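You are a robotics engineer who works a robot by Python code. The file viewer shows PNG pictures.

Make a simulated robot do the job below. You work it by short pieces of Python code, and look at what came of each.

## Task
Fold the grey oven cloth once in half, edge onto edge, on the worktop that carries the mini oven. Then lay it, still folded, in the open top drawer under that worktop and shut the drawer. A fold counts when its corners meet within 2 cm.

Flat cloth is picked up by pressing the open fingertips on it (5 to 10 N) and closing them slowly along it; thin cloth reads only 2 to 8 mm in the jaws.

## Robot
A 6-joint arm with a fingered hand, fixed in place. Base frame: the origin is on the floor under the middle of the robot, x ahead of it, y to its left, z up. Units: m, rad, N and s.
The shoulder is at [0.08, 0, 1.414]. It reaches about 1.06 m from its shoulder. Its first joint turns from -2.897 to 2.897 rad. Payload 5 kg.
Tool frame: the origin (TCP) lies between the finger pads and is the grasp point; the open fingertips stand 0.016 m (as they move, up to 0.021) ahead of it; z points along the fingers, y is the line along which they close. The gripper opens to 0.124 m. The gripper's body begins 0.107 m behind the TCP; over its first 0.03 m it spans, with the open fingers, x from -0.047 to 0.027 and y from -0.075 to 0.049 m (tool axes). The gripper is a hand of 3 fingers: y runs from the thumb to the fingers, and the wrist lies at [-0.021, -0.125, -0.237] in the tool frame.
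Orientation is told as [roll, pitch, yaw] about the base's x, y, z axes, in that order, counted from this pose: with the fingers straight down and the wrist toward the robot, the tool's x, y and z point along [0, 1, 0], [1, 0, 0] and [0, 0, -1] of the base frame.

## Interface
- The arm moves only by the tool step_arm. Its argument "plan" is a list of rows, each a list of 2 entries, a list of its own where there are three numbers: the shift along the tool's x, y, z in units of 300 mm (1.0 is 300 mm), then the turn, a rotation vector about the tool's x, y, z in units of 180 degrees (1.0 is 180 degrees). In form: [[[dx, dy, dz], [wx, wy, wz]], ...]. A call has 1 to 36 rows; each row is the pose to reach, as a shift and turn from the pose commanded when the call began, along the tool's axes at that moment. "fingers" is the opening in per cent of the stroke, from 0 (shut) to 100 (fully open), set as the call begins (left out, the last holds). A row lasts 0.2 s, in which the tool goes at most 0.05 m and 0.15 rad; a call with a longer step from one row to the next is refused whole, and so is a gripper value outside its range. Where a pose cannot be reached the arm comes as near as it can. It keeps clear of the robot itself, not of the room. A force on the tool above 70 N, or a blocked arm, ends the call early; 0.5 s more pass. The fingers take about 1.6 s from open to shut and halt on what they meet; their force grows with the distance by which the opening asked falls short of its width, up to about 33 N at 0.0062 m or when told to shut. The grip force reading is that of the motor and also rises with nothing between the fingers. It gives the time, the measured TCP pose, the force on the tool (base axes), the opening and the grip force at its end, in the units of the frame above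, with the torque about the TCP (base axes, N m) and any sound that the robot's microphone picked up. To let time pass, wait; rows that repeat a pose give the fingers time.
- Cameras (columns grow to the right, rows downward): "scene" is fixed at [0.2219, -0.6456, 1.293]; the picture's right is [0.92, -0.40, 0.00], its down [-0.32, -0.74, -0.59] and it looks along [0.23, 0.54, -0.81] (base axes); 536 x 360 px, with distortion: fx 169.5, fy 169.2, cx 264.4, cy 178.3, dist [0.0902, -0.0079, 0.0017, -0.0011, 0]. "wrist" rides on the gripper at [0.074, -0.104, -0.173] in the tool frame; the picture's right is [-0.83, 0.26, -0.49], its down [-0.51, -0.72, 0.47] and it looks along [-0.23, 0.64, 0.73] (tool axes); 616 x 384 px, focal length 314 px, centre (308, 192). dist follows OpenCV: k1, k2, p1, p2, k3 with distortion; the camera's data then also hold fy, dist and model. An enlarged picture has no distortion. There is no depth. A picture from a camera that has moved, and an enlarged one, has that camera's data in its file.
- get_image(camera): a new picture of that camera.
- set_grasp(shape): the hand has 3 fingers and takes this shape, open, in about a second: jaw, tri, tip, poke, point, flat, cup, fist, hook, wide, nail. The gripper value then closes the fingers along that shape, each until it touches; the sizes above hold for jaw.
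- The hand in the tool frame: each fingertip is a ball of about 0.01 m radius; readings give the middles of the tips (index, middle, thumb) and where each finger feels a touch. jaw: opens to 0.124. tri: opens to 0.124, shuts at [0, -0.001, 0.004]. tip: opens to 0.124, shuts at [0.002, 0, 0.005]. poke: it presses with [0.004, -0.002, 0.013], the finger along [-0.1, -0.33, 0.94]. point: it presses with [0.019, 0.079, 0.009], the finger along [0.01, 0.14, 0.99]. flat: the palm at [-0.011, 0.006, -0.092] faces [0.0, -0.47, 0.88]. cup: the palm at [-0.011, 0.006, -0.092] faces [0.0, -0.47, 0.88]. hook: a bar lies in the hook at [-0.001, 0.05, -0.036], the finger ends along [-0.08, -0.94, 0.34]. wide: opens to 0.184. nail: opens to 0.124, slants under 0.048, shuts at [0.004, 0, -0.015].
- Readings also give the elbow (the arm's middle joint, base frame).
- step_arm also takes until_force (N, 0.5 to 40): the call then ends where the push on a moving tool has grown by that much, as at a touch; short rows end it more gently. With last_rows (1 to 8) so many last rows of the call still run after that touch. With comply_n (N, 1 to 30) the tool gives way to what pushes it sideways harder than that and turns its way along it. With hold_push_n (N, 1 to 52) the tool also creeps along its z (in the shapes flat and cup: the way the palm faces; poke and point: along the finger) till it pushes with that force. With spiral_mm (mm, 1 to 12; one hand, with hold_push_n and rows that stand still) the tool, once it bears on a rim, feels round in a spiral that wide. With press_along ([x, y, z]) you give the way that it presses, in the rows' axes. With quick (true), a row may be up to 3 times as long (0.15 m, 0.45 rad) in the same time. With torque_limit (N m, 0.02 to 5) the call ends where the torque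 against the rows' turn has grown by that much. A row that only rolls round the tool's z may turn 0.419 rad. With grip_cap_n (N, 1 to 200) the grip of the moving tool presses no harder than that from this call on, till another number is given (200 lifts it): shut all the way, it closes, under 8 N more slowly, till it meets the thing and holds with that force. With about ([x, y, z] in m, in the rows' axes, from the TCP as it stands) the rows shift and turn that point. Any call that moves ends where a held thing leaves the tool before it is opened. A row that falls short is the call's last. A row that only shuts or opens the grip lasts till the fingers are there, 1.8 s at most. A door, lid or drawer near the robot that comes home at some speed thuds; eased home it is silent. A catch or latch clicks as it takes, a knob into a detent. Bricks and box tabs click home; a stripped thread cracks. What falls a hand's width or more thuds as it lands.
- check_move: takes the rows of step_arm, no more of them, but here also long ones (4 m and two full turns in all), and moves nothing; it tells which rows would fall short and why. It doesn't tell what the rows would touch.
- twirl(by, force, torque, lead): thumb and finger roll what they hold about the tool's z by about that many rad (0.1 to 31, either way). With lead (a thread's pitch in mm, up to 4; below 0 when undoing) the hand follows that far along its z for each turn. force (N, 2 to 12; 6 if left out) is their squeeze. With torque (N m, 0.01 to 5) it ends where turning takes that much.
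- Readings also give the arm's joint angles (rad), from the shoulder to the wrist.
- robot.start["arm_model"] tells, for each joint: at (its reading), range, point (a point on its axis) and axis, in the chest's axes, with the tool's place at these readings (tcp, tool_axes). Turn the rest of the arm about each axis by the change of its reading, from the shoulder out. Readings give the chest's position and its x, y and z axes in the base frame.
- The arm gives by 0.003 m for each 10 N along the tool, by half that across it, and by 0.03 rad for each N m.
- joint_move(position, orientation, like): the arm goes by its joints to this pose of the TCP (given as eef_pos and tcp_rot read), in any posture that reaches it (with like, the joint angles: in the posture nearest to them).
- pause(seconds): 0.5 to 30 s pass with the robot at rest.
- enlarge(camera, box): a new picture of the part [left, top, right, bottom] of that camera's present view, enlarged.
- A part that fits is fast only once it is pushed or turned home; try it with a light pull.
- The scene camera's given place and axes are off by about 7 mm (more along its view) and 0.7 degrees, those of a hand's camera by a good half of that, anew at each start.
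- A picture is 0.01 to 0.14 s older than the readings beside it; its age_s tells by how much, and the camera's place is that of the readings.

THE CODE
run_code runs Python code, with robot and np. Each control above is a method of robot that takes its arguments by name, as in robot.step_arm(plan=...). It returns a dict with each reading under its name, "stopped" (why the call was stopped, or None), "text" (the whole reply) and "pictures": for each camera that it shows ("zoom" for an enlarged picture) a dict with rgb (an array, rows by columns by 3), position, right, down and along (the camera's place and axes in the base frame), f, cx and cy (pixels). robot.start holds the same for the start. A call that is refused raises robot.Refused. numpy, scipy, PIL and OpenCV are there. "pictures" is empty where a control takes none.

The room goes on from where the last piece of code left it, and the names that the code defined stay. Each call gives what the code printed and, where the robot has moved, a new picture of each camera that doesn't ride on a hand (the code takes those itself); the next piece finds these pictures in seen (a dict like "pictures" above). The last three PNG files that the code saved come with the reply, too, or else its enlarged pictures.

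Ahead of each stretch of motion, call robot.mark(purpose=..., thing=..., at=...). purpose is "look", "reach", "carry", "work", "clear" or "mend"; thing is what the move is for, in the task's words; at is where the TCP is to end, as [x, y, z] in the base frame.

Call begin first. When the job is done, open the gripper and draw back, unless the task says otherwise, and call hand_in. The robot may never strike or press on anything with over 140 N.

Request:
begin()

```text
The code runs in /workdir/runs/start0.
clock: 0.0
eef_pos: [0.5437, -0.3001, 1.0481]
tcp_rot: [0.0, -0.003, -0.001]
wrist_force: [0.1, 0.0, -0.2]
moment: [0.0, 0.02, 0.02]
grip_width: 0.1236
finger_force: 0.0
shape: jaw
fingertips: [[0.0084, 0.0711, 0.0036], [-0.0159, 0.072, 0.0038], [-0.0003, -0.0721, 0.0019]]
joint angles: [0.759, 0.374, 0.0, 2.026, 0.447, -1.868, -0.508]
elbow: [0.2127, -0.1286, 1.0448]
chest position: [-0.0005, -0.0009, 1.4135]
chest axes: [[1.0, -0.0002, 0.0], [0.0002, 1.0, 0.0], [0.0, 0.0, 1.0]]
at 0 s; pictures: scene
```

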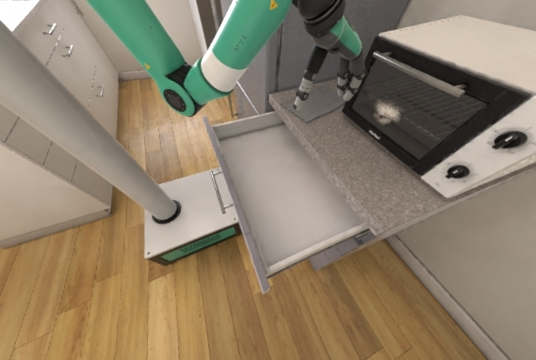

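```python
import json
from PIL import Image
print({k:v for k,v in robot.start.items() if k not in('pictures',)})
r=robot.get_image(camera='wrist')
w=r['pictures']['wrist']
print({k:v for k,v in w.items() if k!='rgb'})
Image.fromarray(w['rgb']).resize((1232,768),Image.LANCZOS).save('w0.png')
s=robot.start['pictures']['scene']
print({k:v for k,v in s.items() if k!='rgb'})
z=robot.enlarge(camera='scene',box=[250,40,400,140])['pictures']['zoom']
print({k:v for k,v in z.items() if k!='rgb'}, z['rgb'].shape)
Image.fromarray(z['rgb']).save('z0.png')
z1=robot.enlarge(camera='scene',box=[130,40,460,310])['pictures']['zoom']
Image.fromarray(z1['rgb']).save('z1.png')
```

```text
{'stopped': None, 'text': 'clock: 0.0\neef_pos: [0.5437, -0.3001, 1.0481]\ntcp_rot: [0.0, -0.003, -0.001]\nwrist_force: [0.1, 0.0, -0.2]\nmoment: [0.0, 0.02, 0.02]\ngrip_width: 0.1236\nfinger_force: 0.0\nshape: jaw\nfingertips: [[0.0084, 0.0711, 0.0036], [-0.0159, 0.072, 0.0038], [-0.0003, -0.0721, 0.0019]]\njoint angles: [0.759, 0.374, 0.0, 2.026, 0.447, -1.868, -0.508]\nelbow: [0.2127, -0.1286, 1.0448]\nchest position: [-0.0005, -0.0009, 1.4135]\nchest axes: [[1.0, -0.0002, 0.0], [0.0002, 1.0, 0.0], [0.0, 0.0, 1.0]]', 'clock': 0.0, 'eef_pos': [0.5437, -0.3001, 1.0481], 'tcp_rot': [0.0, -0.003, -0.001], 'wrist_force': [0.1, 0.0, -0.2], 'moment': [0.0, 0.02, 0.02], 'grip_width': 0.1236, 'finger_force': 0.0, 'shape': 'jaw', 'fingertips': [[0.0084, 0.0711, 0.0036], [-0.0159, 0.072, 0.0038], [-0.0003, -0.0721, 0.0019]], 'joint angles': [0.759, 0.374, 0.0, 2.026, 0.447, -1.868, -0.508], 'elbow': [0.2127, -0.1286, 1.0448], 'chest position': [-0.0005, -0.0009, 1.4135], 'chest axes': [[1.0, -0.0002, 0.0], [0.0002, 1.0, 0.0], [0.0, 0.0, 1.0]], 'arm_model': {'at': [0.75869, 0.3728, 0.0, 2.02615, 0.44715, -1.8682, -0.50859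], 'range': [[-2.86234, 2.86234], [-1.15192, 2.16421], [0.0, 0.0], [0.03491, 2.56563], [-2.86234, 2.86234], [-2.00713, 0.95993], [-3.00197, 3.00197]], 'point': [[0.08, 0.0001, 0.1069], [0.08, 0.0001, 0.0002], [0.1129, -0.0311, -0.1158], [0.2165, -0.1293, -0.3719], [0.2954, -0.2042, -0.3119], [0.4183, -0.3206, -0.1275], [0.4604, -0.3206, -0.1835]], 'axis': [[0.0, 0.0, -1.0], [-0.6879, -0.7258, 0.0], [0.0, 0.0, 0.0], [-0.6879, -0.7258, 0.0], [0.4908, -0.4652, 0.7367], [-0.3891, -0.8736, -0.2923], [0.6015, -0.0006, -0.7989]], 'slides': [False, False, False, False, False, False, False], 'tcp': [0.543, -0.2994, -0.3651], 'tool_axes': [[0.0001, 1.0, -0.0007], [1.0, -0.0001, -0.0004], [-0.0004, -0.0007, -1.0]]}}
{'position': array([ 0.4386, -0.2262,  1.2209]), 'right': array([ 0.2613, -0.8301,  0.4926]), 'down': array([-0.7231, -0.5064, -0.4698]), 'along': array([ 0.6394, -0.2335, -0.7325]), 'f': 313.5, 'cx': 308.0, 'cy': 192.0, 'age_s': 0.022}
{'position': array([ 0.2219, -0.6456,  1.293 ]), 'right': array([ 0.9187, -0.3951,  0.    ]), 'down': array([-0.3194, -0.7428, -0.5884]), 'along': array([ 0.2324,  0.5405, -0.8086]), 'f': 169.5, 'cx': 264.4, 'cy': 178.3, 'fy': 169.2, 'dist': array([ 0.0902, -0.0079,  0.0017, -0.0011,  0.    ]), 'model': 'radial', 'age_s': 0.085}
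{'position': array([ 0.2219, -0.6456,  1.293 ]), 'right': array([ 0.9187, -0.3951,  0.    ]), 'down': array([-0.3194, -0.7428, -0.5884]), 'along': array([ 0.2324,  0.5405, -0.8086]), 'f': 633.3, 'cx': 53.3, 'cy': 493.8, 'age_s': 0.085} (357, 536, 3)
at 0 s; pictures: w0.png, z0.png, z1.png
```

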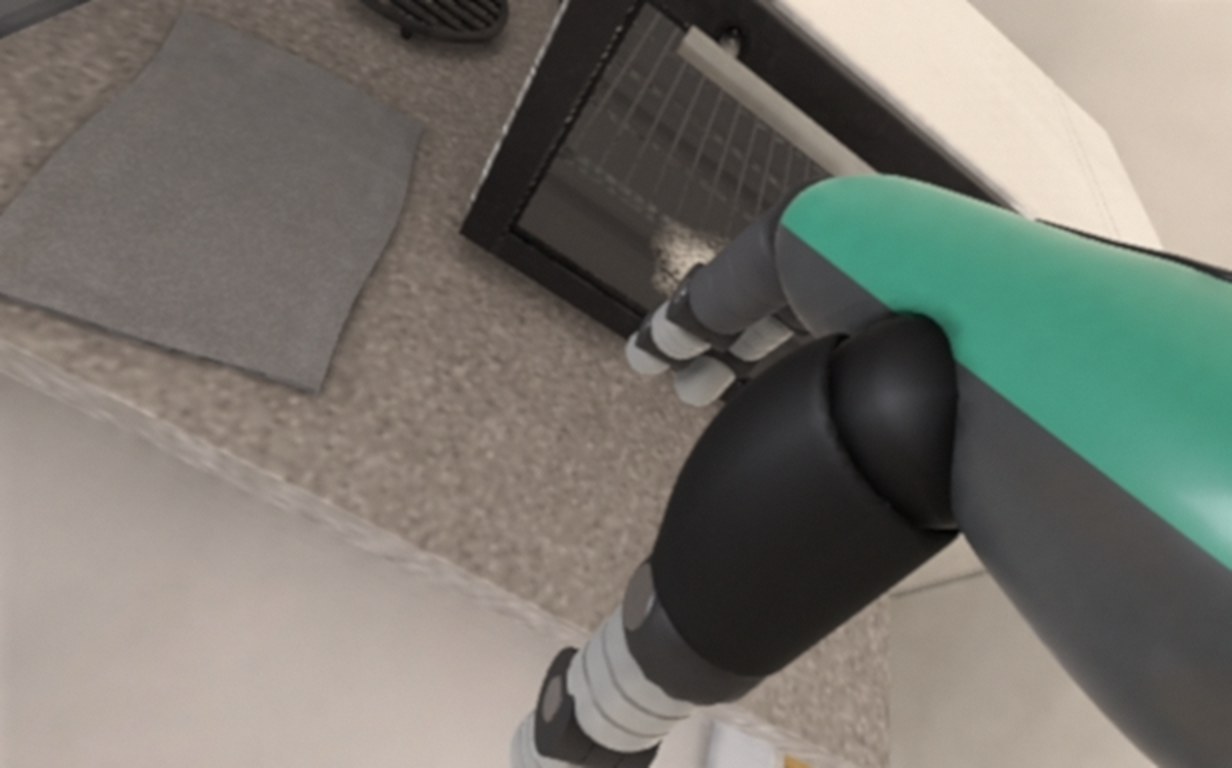

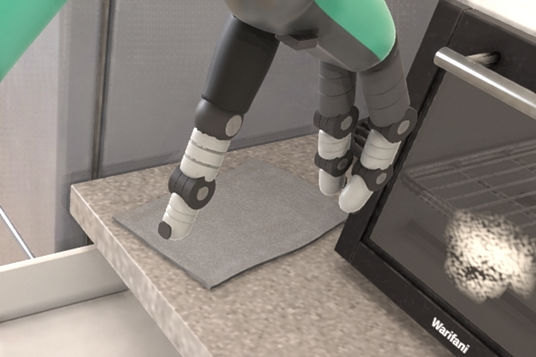

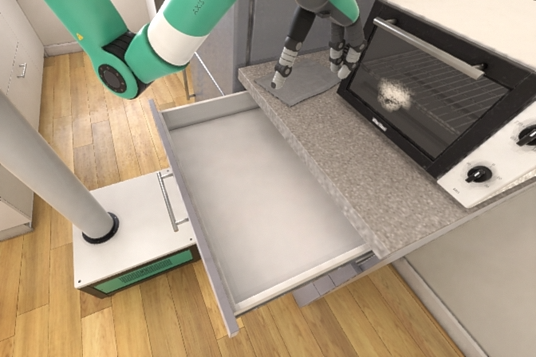

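```python
import cv2
def ray(c,u,v):
    if 'dist' in c and c.get('dist') is not None:
        K=np.array([[c['f'],0,c['cx']],[0,c.get('fy',c['f']),c['cy']],[0,0,1]])
        x,y=cv2.undistortPoints(np.array([[[u,v]]],float),K,np.array(c['dist']))[0,0]
    else:
        x=(u-c['cx'])/c['f'];y=(v-c['cy'])/c['f']
    d=np.array(c['right'])*x+np.array(c['down'])*y+np.array(c['along'])
    return np.array(c['position']),d/np.linalg.norm(d)
def onz(c,u,v,z):
    p,d=ray(c,u,v);return p+d*(z-p[2])/d[2]
def onax(c,u,v,ax,val):
    p,d=ray(c,u,v);return p+d*(val-p[ax])/d[ax]
def tri(*rs):
    A=np.zeros((3,3));b=np.zeros(3)
    for p,d in rs:
        M=np.eye(3)-np.outer(d,d);A+=M;b+=M@p
    X=np.linalg.solve(A,b)
    return X,[float(np.linalg.norm((np.eye(3)-np.outer(d,d))@(X-p))) for p,d in rs]
def proj(c,X):
    q=np.array(X)-np.array(c['position'])
    x,y,zz=q@c['right'],q@c['down'],q@c['along']
    if 'dist' in c and c.get('dist') is not None:
        K=np.array([[c['f'],0,c['cx']],[0,c.get('fy',c['f']),c['cy']],[0,0,1]])
        return cv2.projectPoints(np.array([[x,y,zz]]),np.zeros(3),np.zeros(3),K,np.array(c['dist']))[0][0,0]
    return np.array([c['cx']+c['f']*x/zz,c['cy']+c['f']*y/zz])
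def sv(c,name,k=2):
    im=Image.fromarray(c['rgb']); im.resize((im.width*k,im.height*k),Image.LANCZOS).save(name)
np.set_printoptions(precision=4,suppress=True)
print(tri(ray(w,319/2,392/2),ray(z,211,289)))
print(tri(ray(w,183/2,10/2),ray(z,247,157)))
print(tri(ray(w,461/2,232/2),ray(z,334,249)))
za=robot.enlarge(camera='scene',box=[275,75,365,135])['pictures']['zoom'];sv(za,'za.png')
zb=robot.enlarge(camera='wrist',box=[0,0,320,200])['pictures']['zoom'];sv(zb,'zb.png')
zc=robot.enlarge(camera='scene',box=[180,100,400,300])['pictures']['zoom'];sv(zc,'zc.png')
for c in (za,zb,zc): print(c['rgb'].shape,c['f'],c['cx'],c['cy'])
```

```text
(array([ 0.6218, -0.1681,  0.8606]), [0.0043012102217494805, 0.0043012102217494155])
(array([0.8165, 0.0532, 0.8725]), [0.009268262130373392, 0.009268262130373477])
(array([ 0.7703, -0.1823,  0.8839]), [0.007015812043216138, 0.007015812043216369])
(357, 536, 3) 1035.6 -61.8 614.8
(384, 616, 3) 601.9 591.4 368.6
(357, 536, 3) 312.7 224.7 142.1
at 0 s; pictures: za.png, zb.png, zc.png
```

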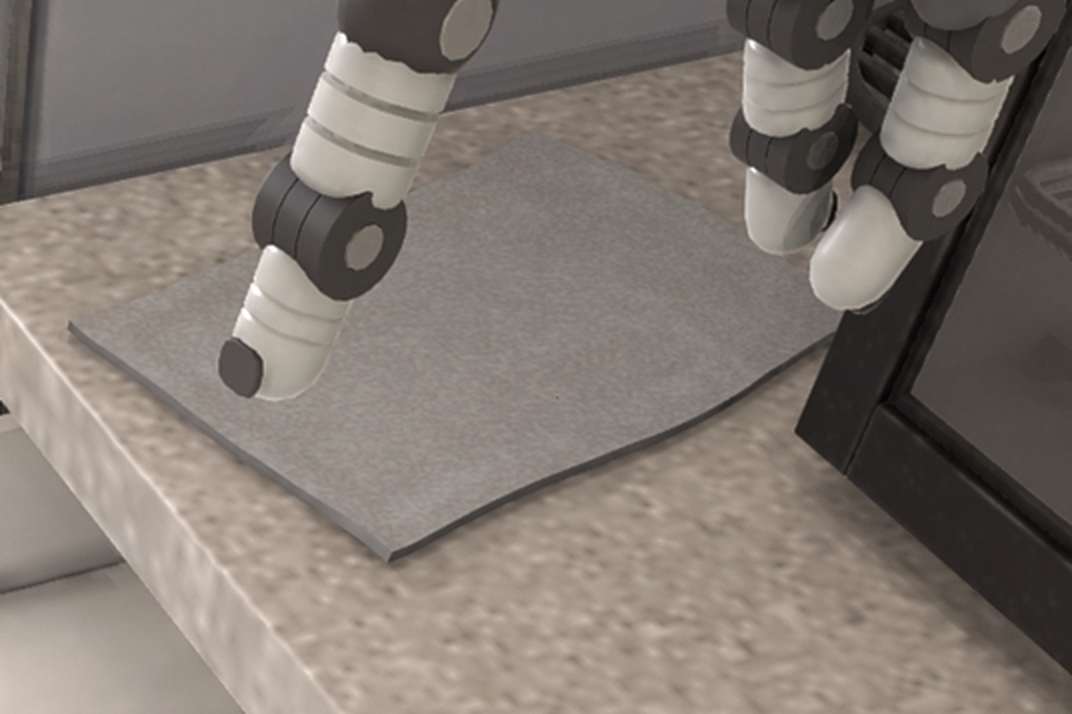

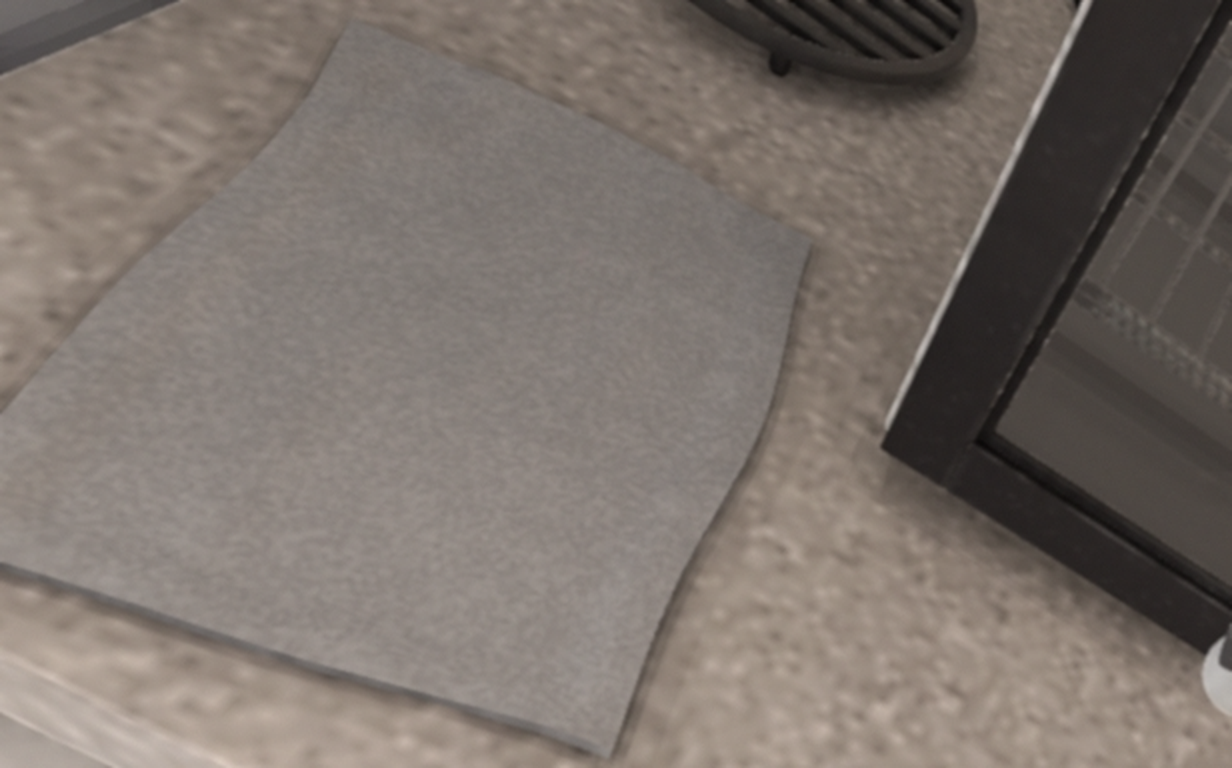

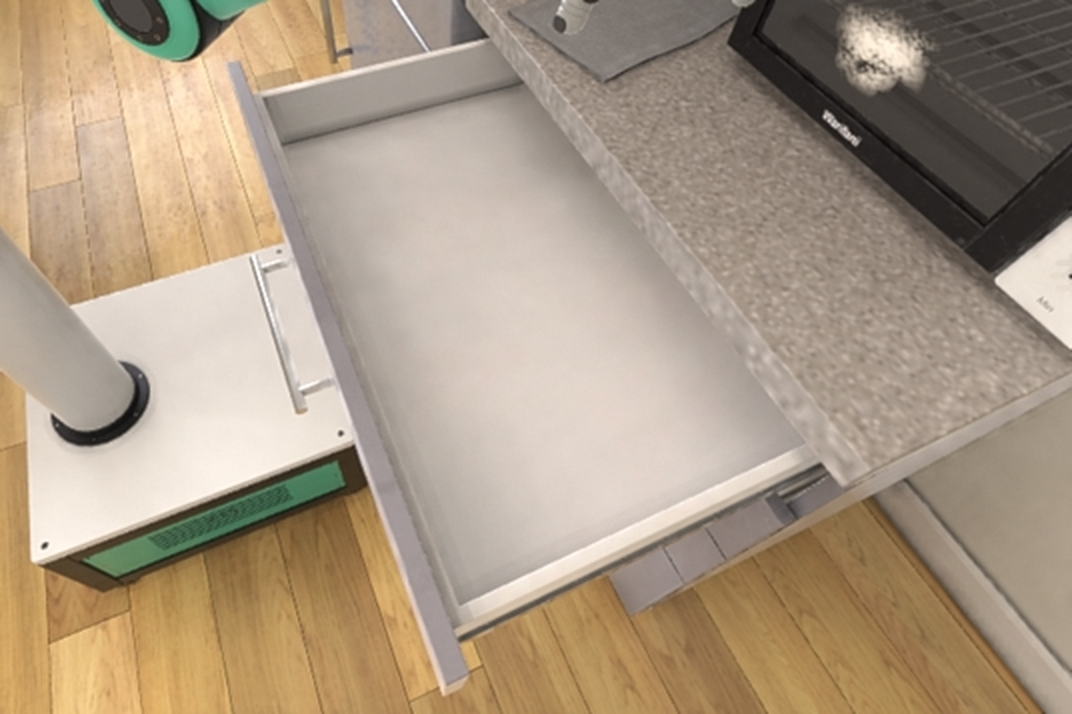

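```python
def h(c,u,v,zz): return onz(c,u/2,v/2,zz)
for zz in (0.85,0.86,0.87):
    print('z',zz)
    print(' wrist A,B,C',h(zb,351,19,zz),h(zb,812,240,zz),h(zb,610,752,zz))
    print(' wrist left edge',h(zb,0,412,zz),'near edge',h(zb,0,560,zz))
    print(' scene A,C,D',h(za,533,132,zz),h(za,391,553,zz),h(za,69,322,zz))
    print(' wrist worktop front',h(w,0,345,zz),h(w,590,630,zz),'left',h(zb,0,75,zz),h(zb,175,0,zz))
    print(' scene worktop',h(za,0,300,zz),h(za,345,714,zz),h(zc,870,470,zz),h(za,0,205,zz),h(za,740,55,zz))
print(tri(ray(zb,610/2,752/2),ray(za,391/2,553/2)))
print(tri(ray(zb,351/2,19/2),ray(za,533/2,132/2)))
print(tri(ray(zb,882/2,446/2),ray(za,795/2,432/2)))
from scipy.spatial.transform import Rotation as Rot
R0=np.array([[0,1,0],[1,0,0],[0,0,-1]],float).T
def Rof(rpy): return Rot.from_euler('xyz',rpy).as_matrix()@R0
st=robot.start
for t in st['fingertips']:
    X=np.array(st['eef_pos'])+Rof(st['tcp_rot'])@np.array(t)
    print(X,proj(za,X)*2,proj(w,X)*2)
```

```text
z 0.85
 wrist A,B,C [0.8552 0.0743 0.85  ] [ 0.8994 -0.1019  0.85  ] [ 0.6316 -0.167   0.85  ]
 wrist left edge [0.6354 0.0185 0.85  ] near edge [ 0.5967 -0.0139  0.85  ]
 scene A,C,D [0.8398 0.0757 0.85  ] [ 0.628  -0.1533  0.85  ] [0.5901 0.0214 0.85  ]
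 wrist worktop front [ 0.5722 -0.0345  0.85  ] [ 0.5751 -0.3836  0.85  ] left [0.7407 0.107  0.85  ] [0.8122 0.1076 0.85  ]
 scene worktop [0.5722 0.0462 0.85  ] [ 0.5697 -0.2201  0.85  ] [ 0.5622 -0.6212  0.85  ] [0.603  0.1114 0.85  ] [0.965  0.0979 0.85  ]
z 0.86
 wrist A,B,C [0.844  0.0662 0.86  ] [ 0.887  -0.1052  0.86  ] [ 0.6264 -0.1686  0.86  ]
 wrist left edge [0.63   0.0119 0.86  ] near edge [ 0.5924 -0.0196  0.86  ]
 scene A,C,D [0.8258 0.0594 0.86  ] [ 0.6188 -0.1644  0.86  ] [0.5818 0.0063 0.86  ]
 wrist worktop front [ 0.5686 -0.0397  0.86  ] [ 0.5714 -0.3794  0.86  ] left [0.7326 0.098  0.86  ] [0.8021 0.0986 0.86  ]
 scene worktop [0.5643 0.0306 0.86  ] [ 0.5618 -0.2297  0.86  ] [ 0.5545 -0.6218  0.86  ] [0.5944 0.0943 0.86  ] [0.9482 0.0811 0.86  ]
z 0.87
 wrist A,B,C [0.8327 0.0581 0.87  ] [ 0.8746 -0.1086  0.87  ] [ 0.6212 -0.1702  0.87  ]
 wrist left edge [0.6247 0.0053 0.87  ] near edge [ 0.5882 -0.0254  0.87  ]
 scene A,C,D [0.8119 0.0431 0.87  ] [ 0.6096 -0.1755  0.87  ] [ 0.5735 -0.0087  0.87  ]
 wrist worktop front [ 0.565  -0.0449  0.87  ] [ 0.5677 -0.3751  0.87  ] left [0.7244 0.089  0.87  ] [0.7921 0.0896 0.87  ]
 scene worktop [0.5564 0.015  0.87  ] [ 0.554  -0.2393  0.87  ] [ 0.5468 -0.6223  0.87  ] [0.5858 0.0772 0.87  ] [0.9314 0.0643 0.87  ]
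(array([ 0.6204, -0.168 ,  0.8635]), [0.003983146843711166, 0.003983146843710925])
(array([0.8364, 0.0653, 0.8592]), [0.005853756642305176, 0.005853756642305272])
(array([ 0.7721, -0.1812,  0.8813]), [0.00668469702373668, 0.0066846970237364025])
[ 0.6148 -0.2918  1.0447] [824.2151 191.5627] [649.3866 356.0796]
[ 0.6157 -0.3161  1.0445] [895.7451 242.1206] [696.906 384.759]
[ 0.4716 -0.3003  1.046 ] [309.7957 339.9503] [555.7401 744.8552]
at 0 s; pictures: none, as the robot has not moved
```

```python
from scipy.spatial.transform import Slerp
from scipy.interpolate import CubicSpline, PchipInterpolator
S={'p':np.array(st['eef_pos']),'R':Rof([0,0,0]),'last':st}
def rows_of(poses,p0=None,Rr=None):
    p0=S['p'] if p0 is None else p0; Rr=S['R'] if Rr is None else Rr
    return [[(Rr.T@(np.array(p)-p0)/0.3).tolist(),(Rot.from_matrix(Rr.T@R).as_rotvec()/np.pi).tolist()] for p,R in poses]
def path(way,step=0.035,astep=0.10,ease=True,n=None):
    # way: list of (p,R) after the present pose; smooth curve through them
    P=np.array([S['p']]+[np.array(a[0],float) for a in way]);Rs=Rot.from_matrix([S['R']]+[a[1] for a in way])
    d=np.array([max(np.linalg.norm(P[i+1]-P[i])/step,(Rs[i].inv()*Rs[i+1]).magnitude()/astep,1e-6) for i in range(len(way))])
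    t=np.r_[0,np.cumsum(d)]
    f=CubicSpline(t,P,bc_type='natural') if len(way)>1 else (lambda x: P[0]+np.outer(x/t[-1],P[1]-P[0]))
    N=n or max(1,int(np.ceil(t[-1]*(1.15 if ease else 1))))
    u=np.arange(1,N+1)/N
    if ease: u=0.55*u+0.45*(0.5-0.5*np.cos(np.pi*u))
    tt=np.clip(u*t[-1],0,t[-1]);sl=Slerp(t,Rs)
    return list(zip(f(tt),sl(tt).as_matrix()))
def show(r):
    print({k:r[k] for k in r if k not in('text','pictures','chest position','chest axes','arm_model')})
def go(poses,sync=False,**kw):
    r=robot.step_arm(plan=rows_of(poses),**kw);S['last']=r
    if sync or r['stopped'] or 'hold_push_n' in kw or 'comply_n' in kw:
        S['p']=np.array(r['eef_pos']);S['R']=Rof(r['tcp_rot'])
    else: S['p'],S['R']=np.array(poses[-1][0]),poses[-1][1]
    show(r);return r
def tips(r): return np.array(r['eef_pos'])+(Rof(r['tcp_rot'])@np.array(r['fingertips']).T).T
def wcam(p,R):
    R_=Rof(st['tcp_rot']);p_=np.array(st['eef_pos'])
    c=dict(f=w['f'],cx=w['cx'],cy=w['cy'])
    c['position']=p+R@R_.T@(w['position']-p_)
    for k in('right','down','along'): c[k]=R@R_.T@w[k]
    return c
A=np.array([0.84,0.066,0.86]);B=np.array([0.887,-0.105,0.86]);C=np.array([0.626,-0.168,0.86]);D=np.array([0.585,0.006,0.86])
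print('trivet',h(zb,780,72,0.857),h(zb,900,85,0.87),h(zb,690,0,0.87),h(zb,975,20,0.87))
print('handle end',tri(ray(w,688/2,42/2),ray(z,438,58)))
for p,yaw in (([0.58,-0.2,1.03],0.08),([0.62,-0.15,1.02],0.12),([0.68,-0.1,1.0],0.16),([0.76,-0.05,0.96],0.2),([0.83,-0.03,0.92],0.23)):
    c=wcam(np.array(p),Rof([0,0,yaw]));print(p,[(proj(c,X)*2).round() for X in(A,B,C,D)])
pp=path([([0.60,-0.17,1.03],Rof([0,0,0.1])),([0.76,-0.05,0.97],Rof([0,0,0.2])),([0.835,-0.027,0.88],Rof([0,0,0.235]))])
print(robot.check_move(plan=rows_of(pp))['text'])
for pit in (-0.4,-0.8,-1.1):
  print(pit,robot.check_move(plan=rows_of([([0.835,-0.027,0.9],Rof([0,0,0.235])),([0.72,-0.05,0.98],Rof([0,pit/2,0.235])),([0.62,-0.08,0.89],Rof([0,pit,0.235]))]))['text'])
ze=robot.enlarge(camera='wrist',box=[130,50,250,200])['pictures']['zoom'];sv(ze,'ze.png')
```

```text
trivet [ 0.9816 -0.0413  0.857 ] [ 1.0118 -0.0868  0.87  ] [ 0.968  -0.0002  0.87  ] [ 1.1077 -0.0882  0.87  ]
handle end (array([ 0.7285, -0.2407,  1.0985]), [0.0074219246858014684, 0.0074219246858012])
[0.58, -0.2, 1.03] [array([330., 103.]), array([549., 214.]), array([458., 511.]), array([108., 389.])]
[0.62, -0.15, 1.02] [array([379., 164.]), array([598., 277.]), array([506., 616.]), array([145., 492.])]
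[0.68, -0.1, 1.0] [array([410., 234.]), array([644., 356.]), array([543., 787.]), array([127., 657.])]
[0.76, -0.05, 0.96] [array([424., 319.]), array([700., 463.]), array([ 578., 1132.]), array([ -14., 1006.])]
[0.83, -0.03, 0.92] [array([386., 388.]), array([733., 565.]), array([ 550., 1755.]), array([-550., 1761.])]
every row is in reach
fingertips at the last pose, as now bent (base frame): [[0.901, -0.001, 0.876], [0.908, -0.025, 0.875], [0.764, -0.043, 0.878]]
-0.4 every row is in reach
fingertips at the last pose, as now bent (base frame): [[0.682, -0.055, 0.914], [0.689, -0.079, 0.914], [0.556, -0.095, 0.86]]
-0.8 every row is in reach
fingertips at the last pose, as now bent (base frame): [[0.668, -0.058, 0.938], [0.675, -0.082, 0.938], [0.572, -0.091, 0.837]]
-1.1 every row is in reach
fingertips at the last pose, as now bent (base frame): [[0.652, -0.062, 0.952], [0.659, -0.086, 0.952], [0.589, -0.087, 0.825]]
at 0 s; pictures: scene, ze.png
```

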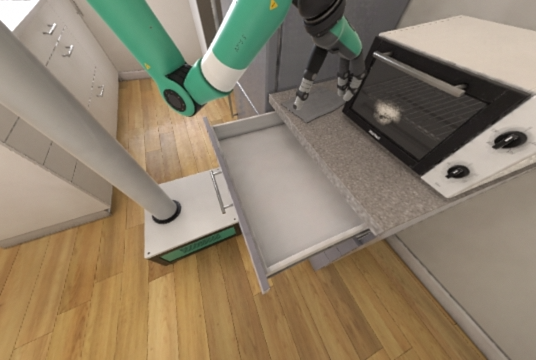

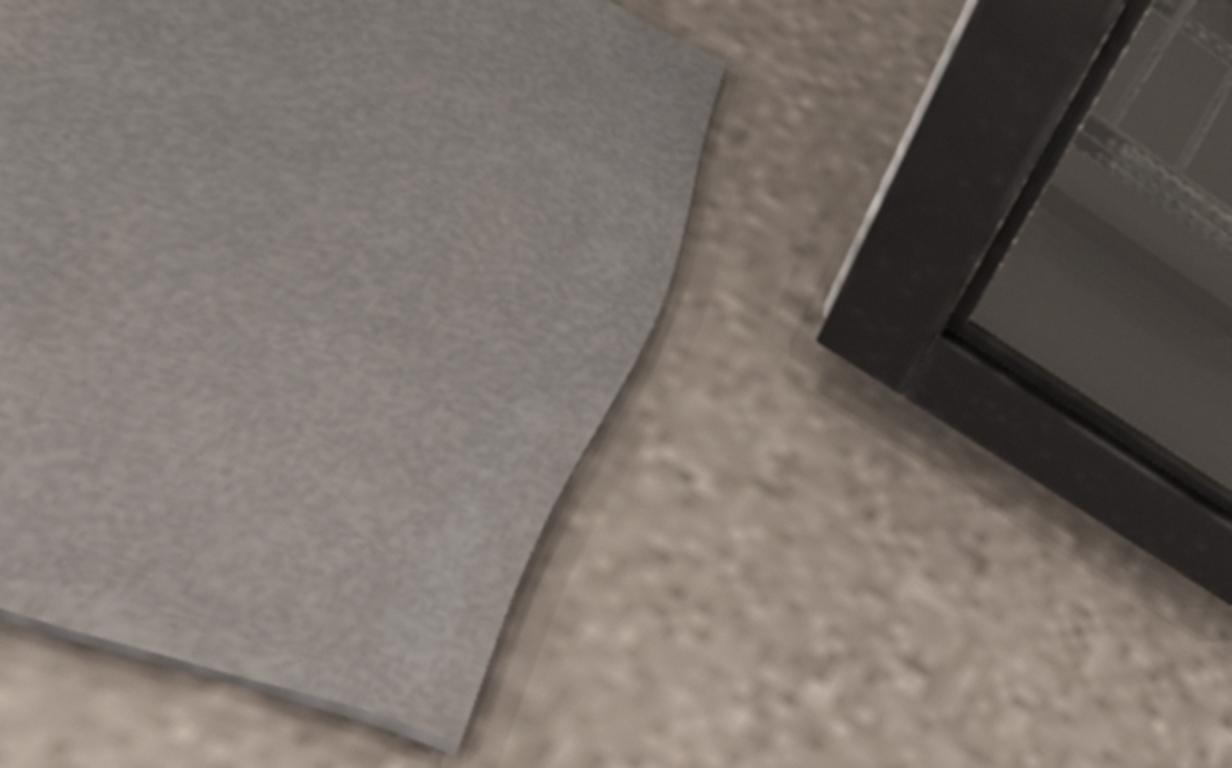

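```python
robot.mark(purpose='reach',thing='grey oven cloth',at=[0.845,-0.023,0.872])
r=go(path([([0.63,-0.145,1.015],Rof([0,0,0.12]))]),fingers=45)
w1=robot.get_image(camera='wrist')['pictures']['wrist'];sv(w1,'w1.png')
s1=robot.enlarge(camera='scene',box=[275,55,395,135])['pictures']['zoom'];sv(s1,'s1.png')
w1z=robot.enlarge(camera='wrist',box=[40,60,340,330])['pictures']['zoom'];sv(w1z,'w1z.png')
r1=r;print(tips(r))
```

```text
{'stopped': None, 'clock': 1.7, 'eef_pos': [0.6306, -0.144, 1.0173], 'tcp_rot': [-0.003, -0.001, 0.121], 'wrist_force': [0.4, -0.1, 0.5], 'moment': [0.02, 0.0, 0.0], 'grip_width': 0.0516, 'finger_force': 0.1, 'shape': 'jaw', 'fingertips': [[0.0071, 0.0349, 0.0044], [-0.0148, 0.0356, 0.0043], [0.0002, -0.0355, 0.0026]], 'joint angles': [0.398, 0.321, 0.0, 2.002, 0.305, -1.733, -0.377], 'elbow': [0.2339, -0.065, 1.0341], "joints allow a turn about the tool's z of": [1.571, -0.873]}
[[ 0.6644 -0.1328  1.0129]
 [ 0.6677 -0.1544  1.0131]
 [ 0.5953 -0.1481  1.0147]]
at 2 s; pictures: scene, w1.png, s1.png, w1z.png
```

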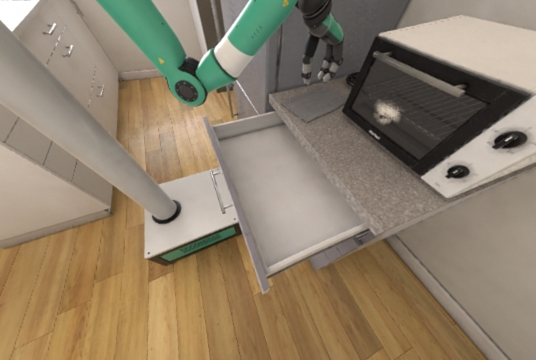

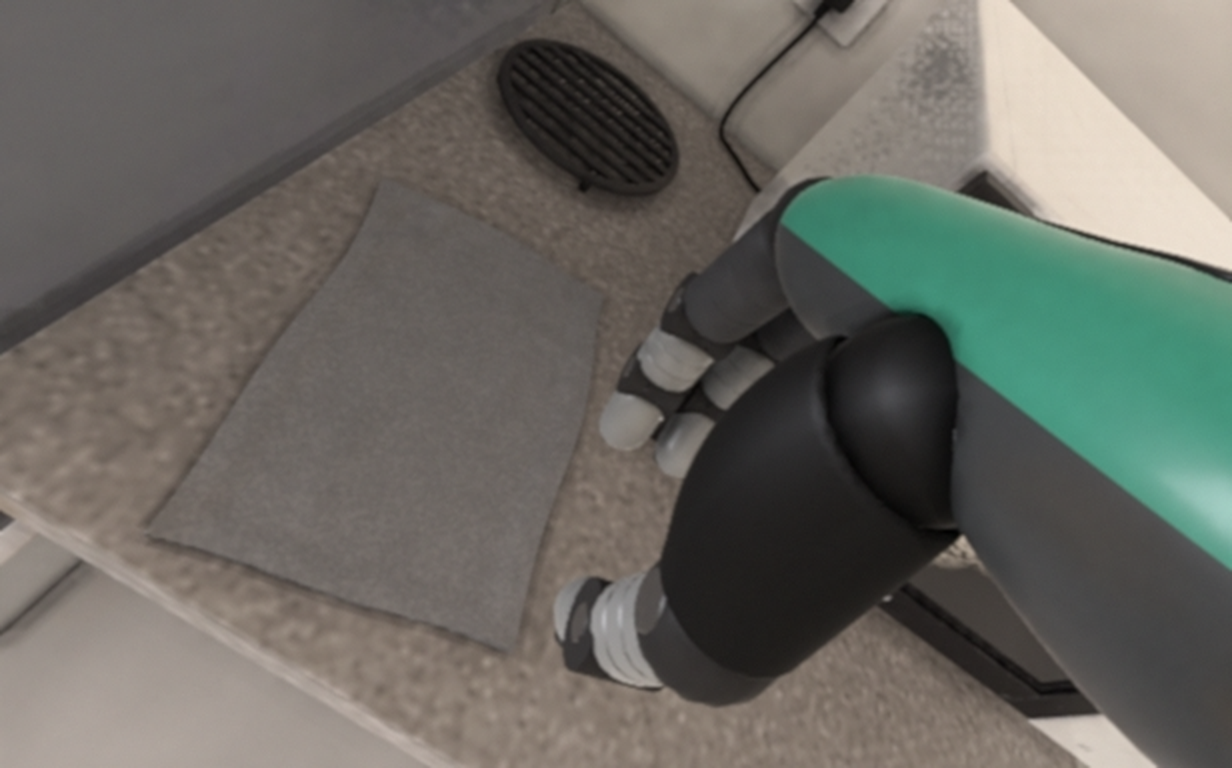

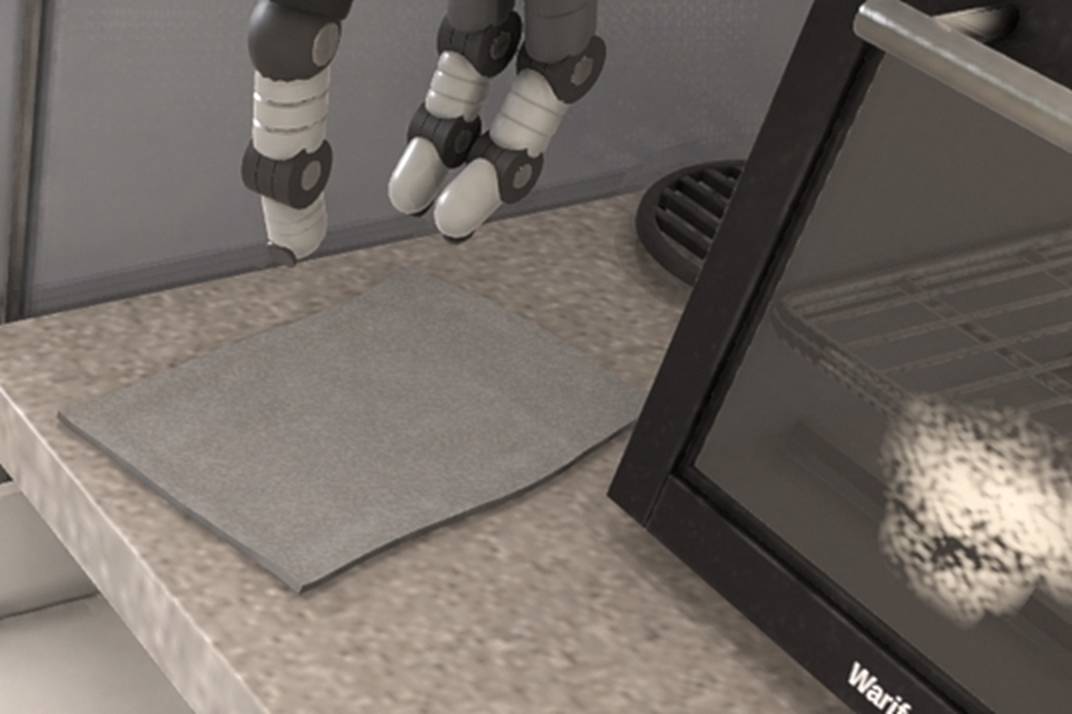

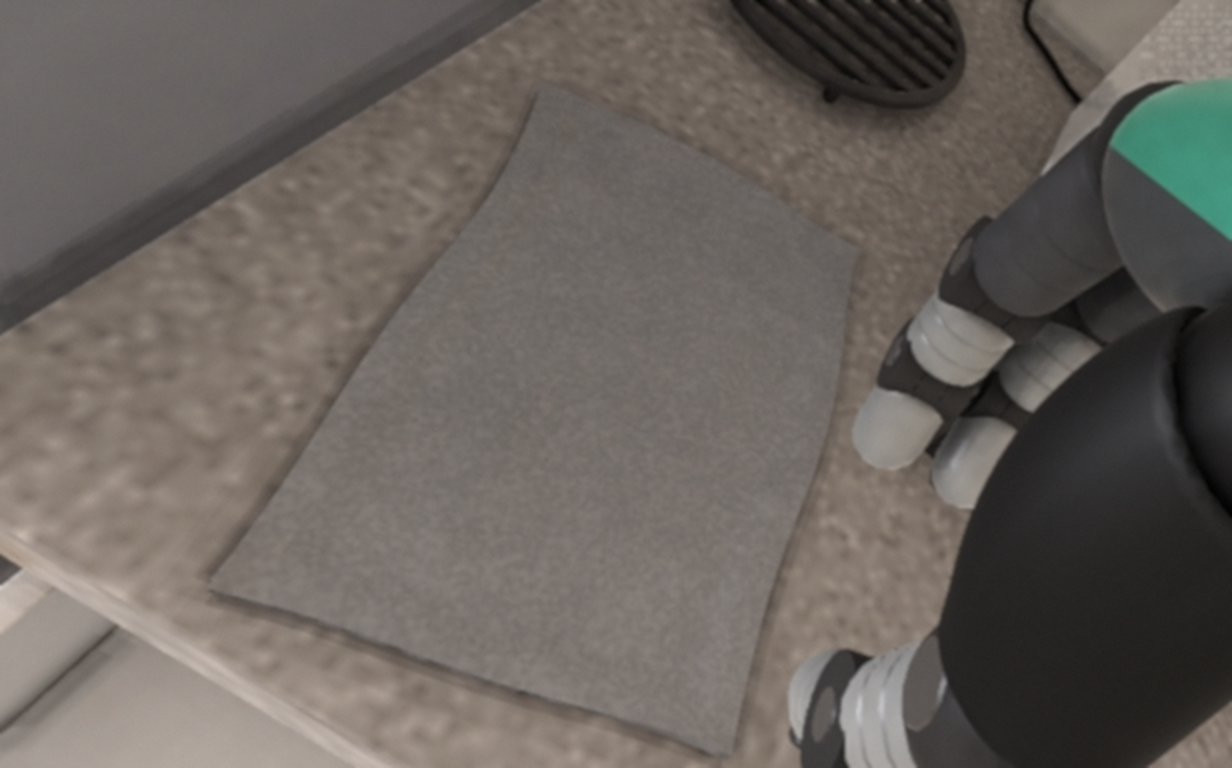

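```python
obs={'A':[(zb,351,19),(w1z,542,83)],'B':[(zb,812,240),(w1z,859,248)],'C':[(zb,610,750),(w1z,733,752)],'foot':[(zb,780,68),(w1z,830,96)]}
for k,v in obs.items(): print(k,tri(*[ray(c,u/2,vv/2) for c,u,vv in v]))
for zz in (0.855,0.86,0.865):
    print(zz,h(w1z,542,83,zz),h(w1z,859,248,zz),h(w1z,733,752,zz),h(w1z,208,585,zz))
    print('   front edge',h(w1,0,490,zz),h(w1,470,765,zz))
for X in tips(r1): print(proj(s1,X)*2,proj(w1z,X)*2)
```

```text
A (array([0.8291, 0.0563, 0.872 ]), [0.0009932256776017953, 0.000993225677601765])
B (array([ 0.871 , -0.1095,  0.8729]), [1.8141728703206653e-06, 1.8141728702814563e-06])
C (array([ 0.6205, -0.1705,  0.8732]), [0.00039001631650214337, 0.0003900163165019952])
foot (array([ 0.9663, -0.0459,  0.8688]), [0.00015716948718337532, 0.00015716948718344154])
0.855 [0.8444 0.0638 0.855 ] [ 0.891 -0.111  0.855] [ 0.6269 -0.1757  0.855 ] [ 0.5839 -0.0011  0.855 ]
   front edge [0.5691 0.0512 0.855 ] [ 0.5714 -0.1811  0.855 ]
0.86 [0.8395 0.0616 0.86  ] [ 0.8854 -0.1106  0.86  ] [ 0.6252 -0.1743  0.86  ] [ 0.5829 -0.0023  0.86  ]
   front edge [0.5683 0.0492 0.86  ] [ 0.5706 -0.1797  0.86  ]
0.865 [0.8346 0.0594 0.865 ] [ 0.8798 -0.1102  0.865 ] [ 0.6236 -0.1729  0.865 ] [ 0.5819 -0.0036  0.865 ]
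   front edge [0.5675 0.0472 0.865 ] [ 0.5698 -0.1782  0.865 ]
[438.6535 174.8986] [893.2354 435.4339]
[479.0329 197.0088] [961.2186 473.2676]
[307.1777 221.4269] [841.889  700.7779]
at 2 s; pictures: none, as the robot has not moved
```

```python
A=np.array([0.829,0.056,0.872]);B=np.array([0.871,-0.1095,0.872]);C=np.array([0.6205,-0.1705,0.872]);D=np.array([0.580,-0.0055,0.872])
yaw=0.2416;eL=np.array([np.cos(yaw),np.sin(yaw),0]);eW=np.array([-np.sin(yaw),np.cos(yaw),0]);ez=np.array([0,0,1.])
G=(A+B)/2-0.038*eL+0.002*eW
Rg=Rof([0,-0.025,yaw])
robot.mark(purpose='reach',thing='grey oven cloth',at=[float(G[0]),float(G[1]),0.885])
r=go(path([([0.755,-0.062,0.97],Rof([0,-0.015,0.2])),([G[0],G[1],0.905],Rg)]),fingers=40)
r2=r;print(tips(r))
w2=robot.get_image(camera='wrist')['pictures']['wrist'];sv(w2,'w2.png')
s2=robot.enlarge(camera='scene',box=[275,55,395,135])['pictures']['zoom'];sv(s2,'s2.png')
w2z=robot.enlarge(camera='wrist',box=[150,140,400,340])['pictures']['zoom'];sv(w2z,'w2z.png')
print(proj(w2z,A)*2,proj(w2z,B)*2,[proj(w2z,[X[0],X[1],0.872])*2 for X in tips(r)])
```

```text
{'stopped': None, 'clock': 4.0, 'eef_pos': [0.8097, -0.0341, 0.9063], 'tcp_rot': [0.003, -0.017, 0.238], 'wrist_force': [-0.2, -0.7, 1.0], 'moment': [0.01, 0.0, 0.03], 'grip_width': 0.0495, 'finger_force': 0.1, 'shape': 'jaw', 'fingertips': [[0.0094, 0.0339, 0.0051], [-0.0156, 0.0352, 0.0038], [0.0002, -0.0355, 0.0026]], 'joint angles': [0.14, 0.553, 0.0, 1.288, 0.246, -1.222, -0.386], 'elbow': [0.3277, -0.0349, 1.0826], "joints allow a turn about the tool's z of": [1.92, -1.047]}
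[[ 0.8405 -0.0169  0.9018]
 [ 0.8476 -0.0409  0.9031]
 [ 0.7752 -0.0423  0.9031]]
[376.7955 152.4914] [1039.3099  522.8927] [array([678.6124, 351.4678]), array([777.8962, 401.8061]), array([609.109 , 692.1438])]
at 4 s; pictures: scene, w2.png, s2.png, w2z.png
```

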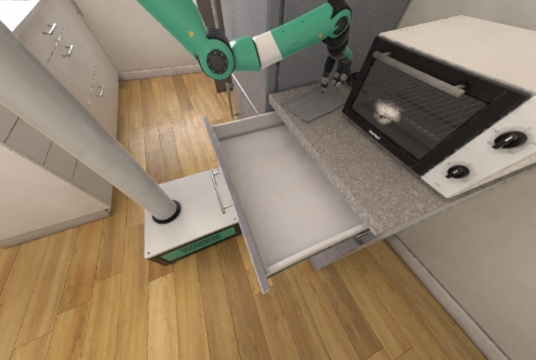

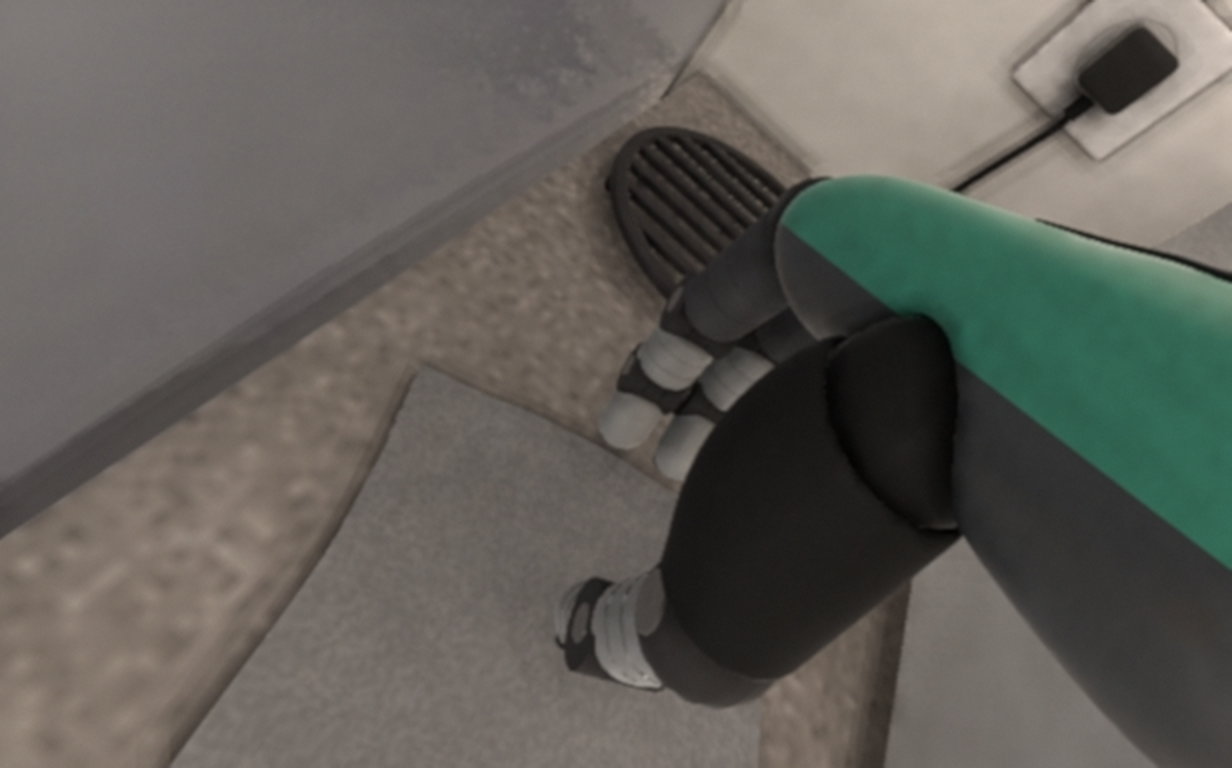

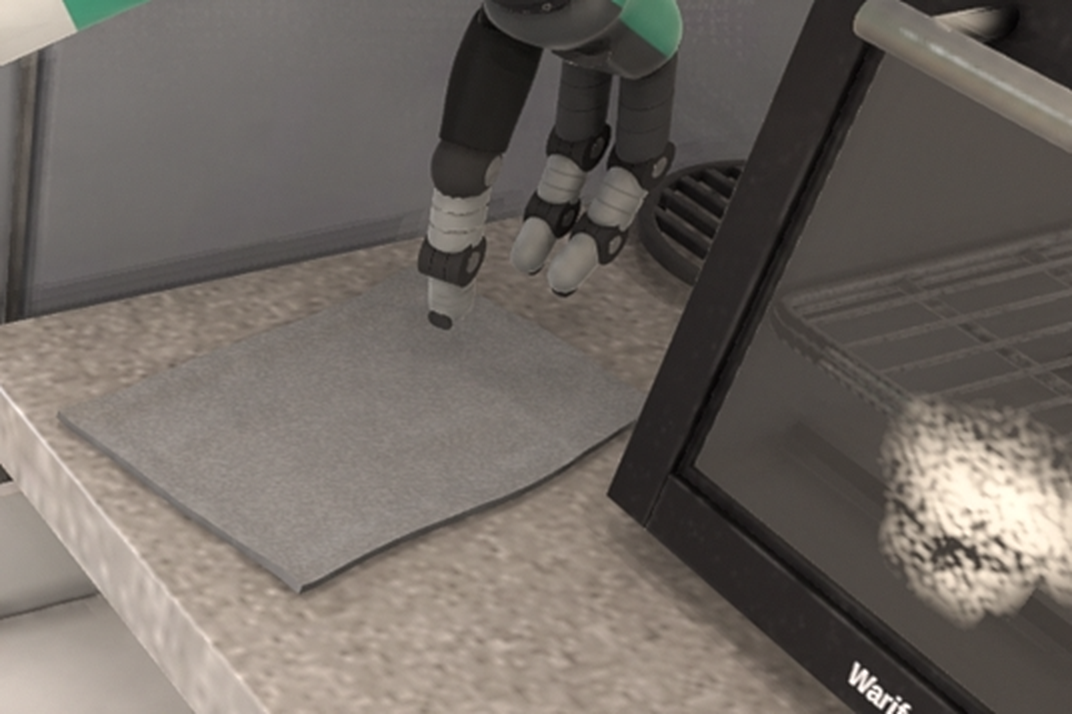

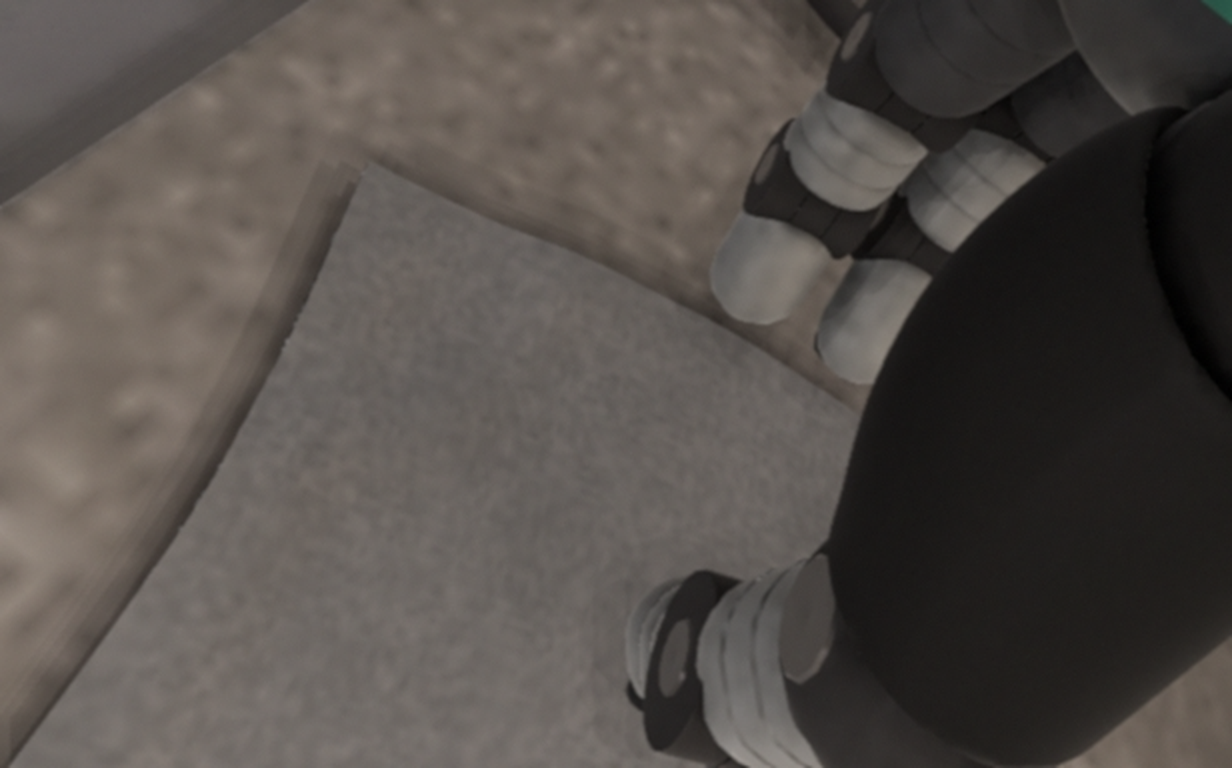

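```python
print(tri(ray(zb,351/2,19/2),ray(w1z,542/2,83/2),ray(w2z,369/2,163/2)))
print([h(w2z,u,v,0.871) for u,v in((369,163),(700,313),(850,408))])
p=S['p'].copy()
r=go([(p+[0.001,0,-dz],Rg) for dz in (0.005,0.01,0.014,0.018,0.021,0.024,0.027,0.030,0.033)],until_force=4)
print(r['text']);print(tips(r))
```

```text
(array([0.8249, 0.0544, 0.8753]), [0.0016778430889941407, 0.0006444612602208593, 0.0011283418383597921])
[array([0.8265, 0.0556, 0.871 ]), array([ 0.8528, -0.0159,  0.871 ]), array([ 0.8604, -0.0561,  0.871 ])]
{'stopped': "stopped in row 9: the force on the tool changed by as much as was asked; the commanded pose now lies on the row's line, as far along as the tool got", 'clock': 6.4, 'eef_pos': [0.8126, -0.0331, 0.8785], 'tcp_rot': [0.003, -0.019, 0.238], 'wrist_force': [-0.2, -0.7, 2.3], 'moment': [-0.03, 0.05, 0.03], 'grip_width': 0.0503, 'finger_force': 0.1, 'shape': 'jaw', 'fingertips': [[0.0094, 0.0339, 0.0051], [-0.0153, 0.0349, 0.004], [0.0002, -0.0356, 0.0024]], 'joint angles': [0.138, 0.546, 0.0, 1.223, 0.253, -1.15, -0.405], 'elbow': [0.3269, -0.0369, 1.0804], "joints allow a turn about the tool's z of": [1.92, -0.873], 'stopped in row 9': "the force on the tool changed by as much as was asked; the commanded pose now lies on the row's line, as far along as the tool got"}
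clock: 6.4
eef_pos: [0.8126, -0.0331, 0.8785]
tcp_rot: [0.003, -0.019, 0.238]
wrist_force: [-0.2, -0.7, 2.3]
moment: [-0.03, 0.05, 0.03]
grip_width: 0.0503
finger_force: 0.1
shape: jaw
fingertips: [[0.0094, 0.0339, 0.0051], [-0.0153, 0.0349, 0.004], [0.0002, -0.0356, 0.0024]]
joint angles: [0.138, 0.546, 0.0, 1.223, 0.253, -1.15, -0.405]
elbow: [0.3269, -0.0369, 1.0804]
joints allow a turn about the tool's z of: [1.92, -0.873]
chest position: [-0.0005, -0.0008, 1.4135]
chest axes: [[1.0, -0.0002, 0.0], [0.0002, 1.0, 0.0], [0.0, 0.0, 1.0]]
stopped in row 9: the force on the tool changed by as much as was asked; the commanded pose now lies on the row's line, as far along as the tool got
[[ 0.8434 -0.0159  0.8741]
 [ 0.8502 -0.0397  0.8751]
 [ 0.778  -0.0413  0.8754]]
at 6 s; pictures: scene
```

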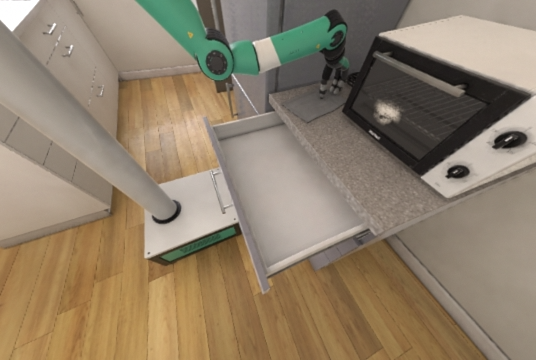

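```python
r3=r
w3z=robot.enlarge(camera='wrist',box=[150,140,400,340])['pictures']['zoom'];sv(w3z,'w3z.png')
s3=robot.enlarge(camera='scene',box=[285,65,375,125])['pictures']['zoom'];sv(s3,'s3.png')
print([proj(w3z,X)*2 for X in tips(r)],[proj(s3,X)*2 for X in tips(r)])
```

```text
[array([744.6904, 282.5807]), array([851.6648, 337.3592]), array([687.4298, 642.1228])] [array([573.7715, 286.1753]), array([625.9535, 308.4809]), array([473.2967, 348.1087])]
at 6 s; pictures: w3z.png, s3.png
```

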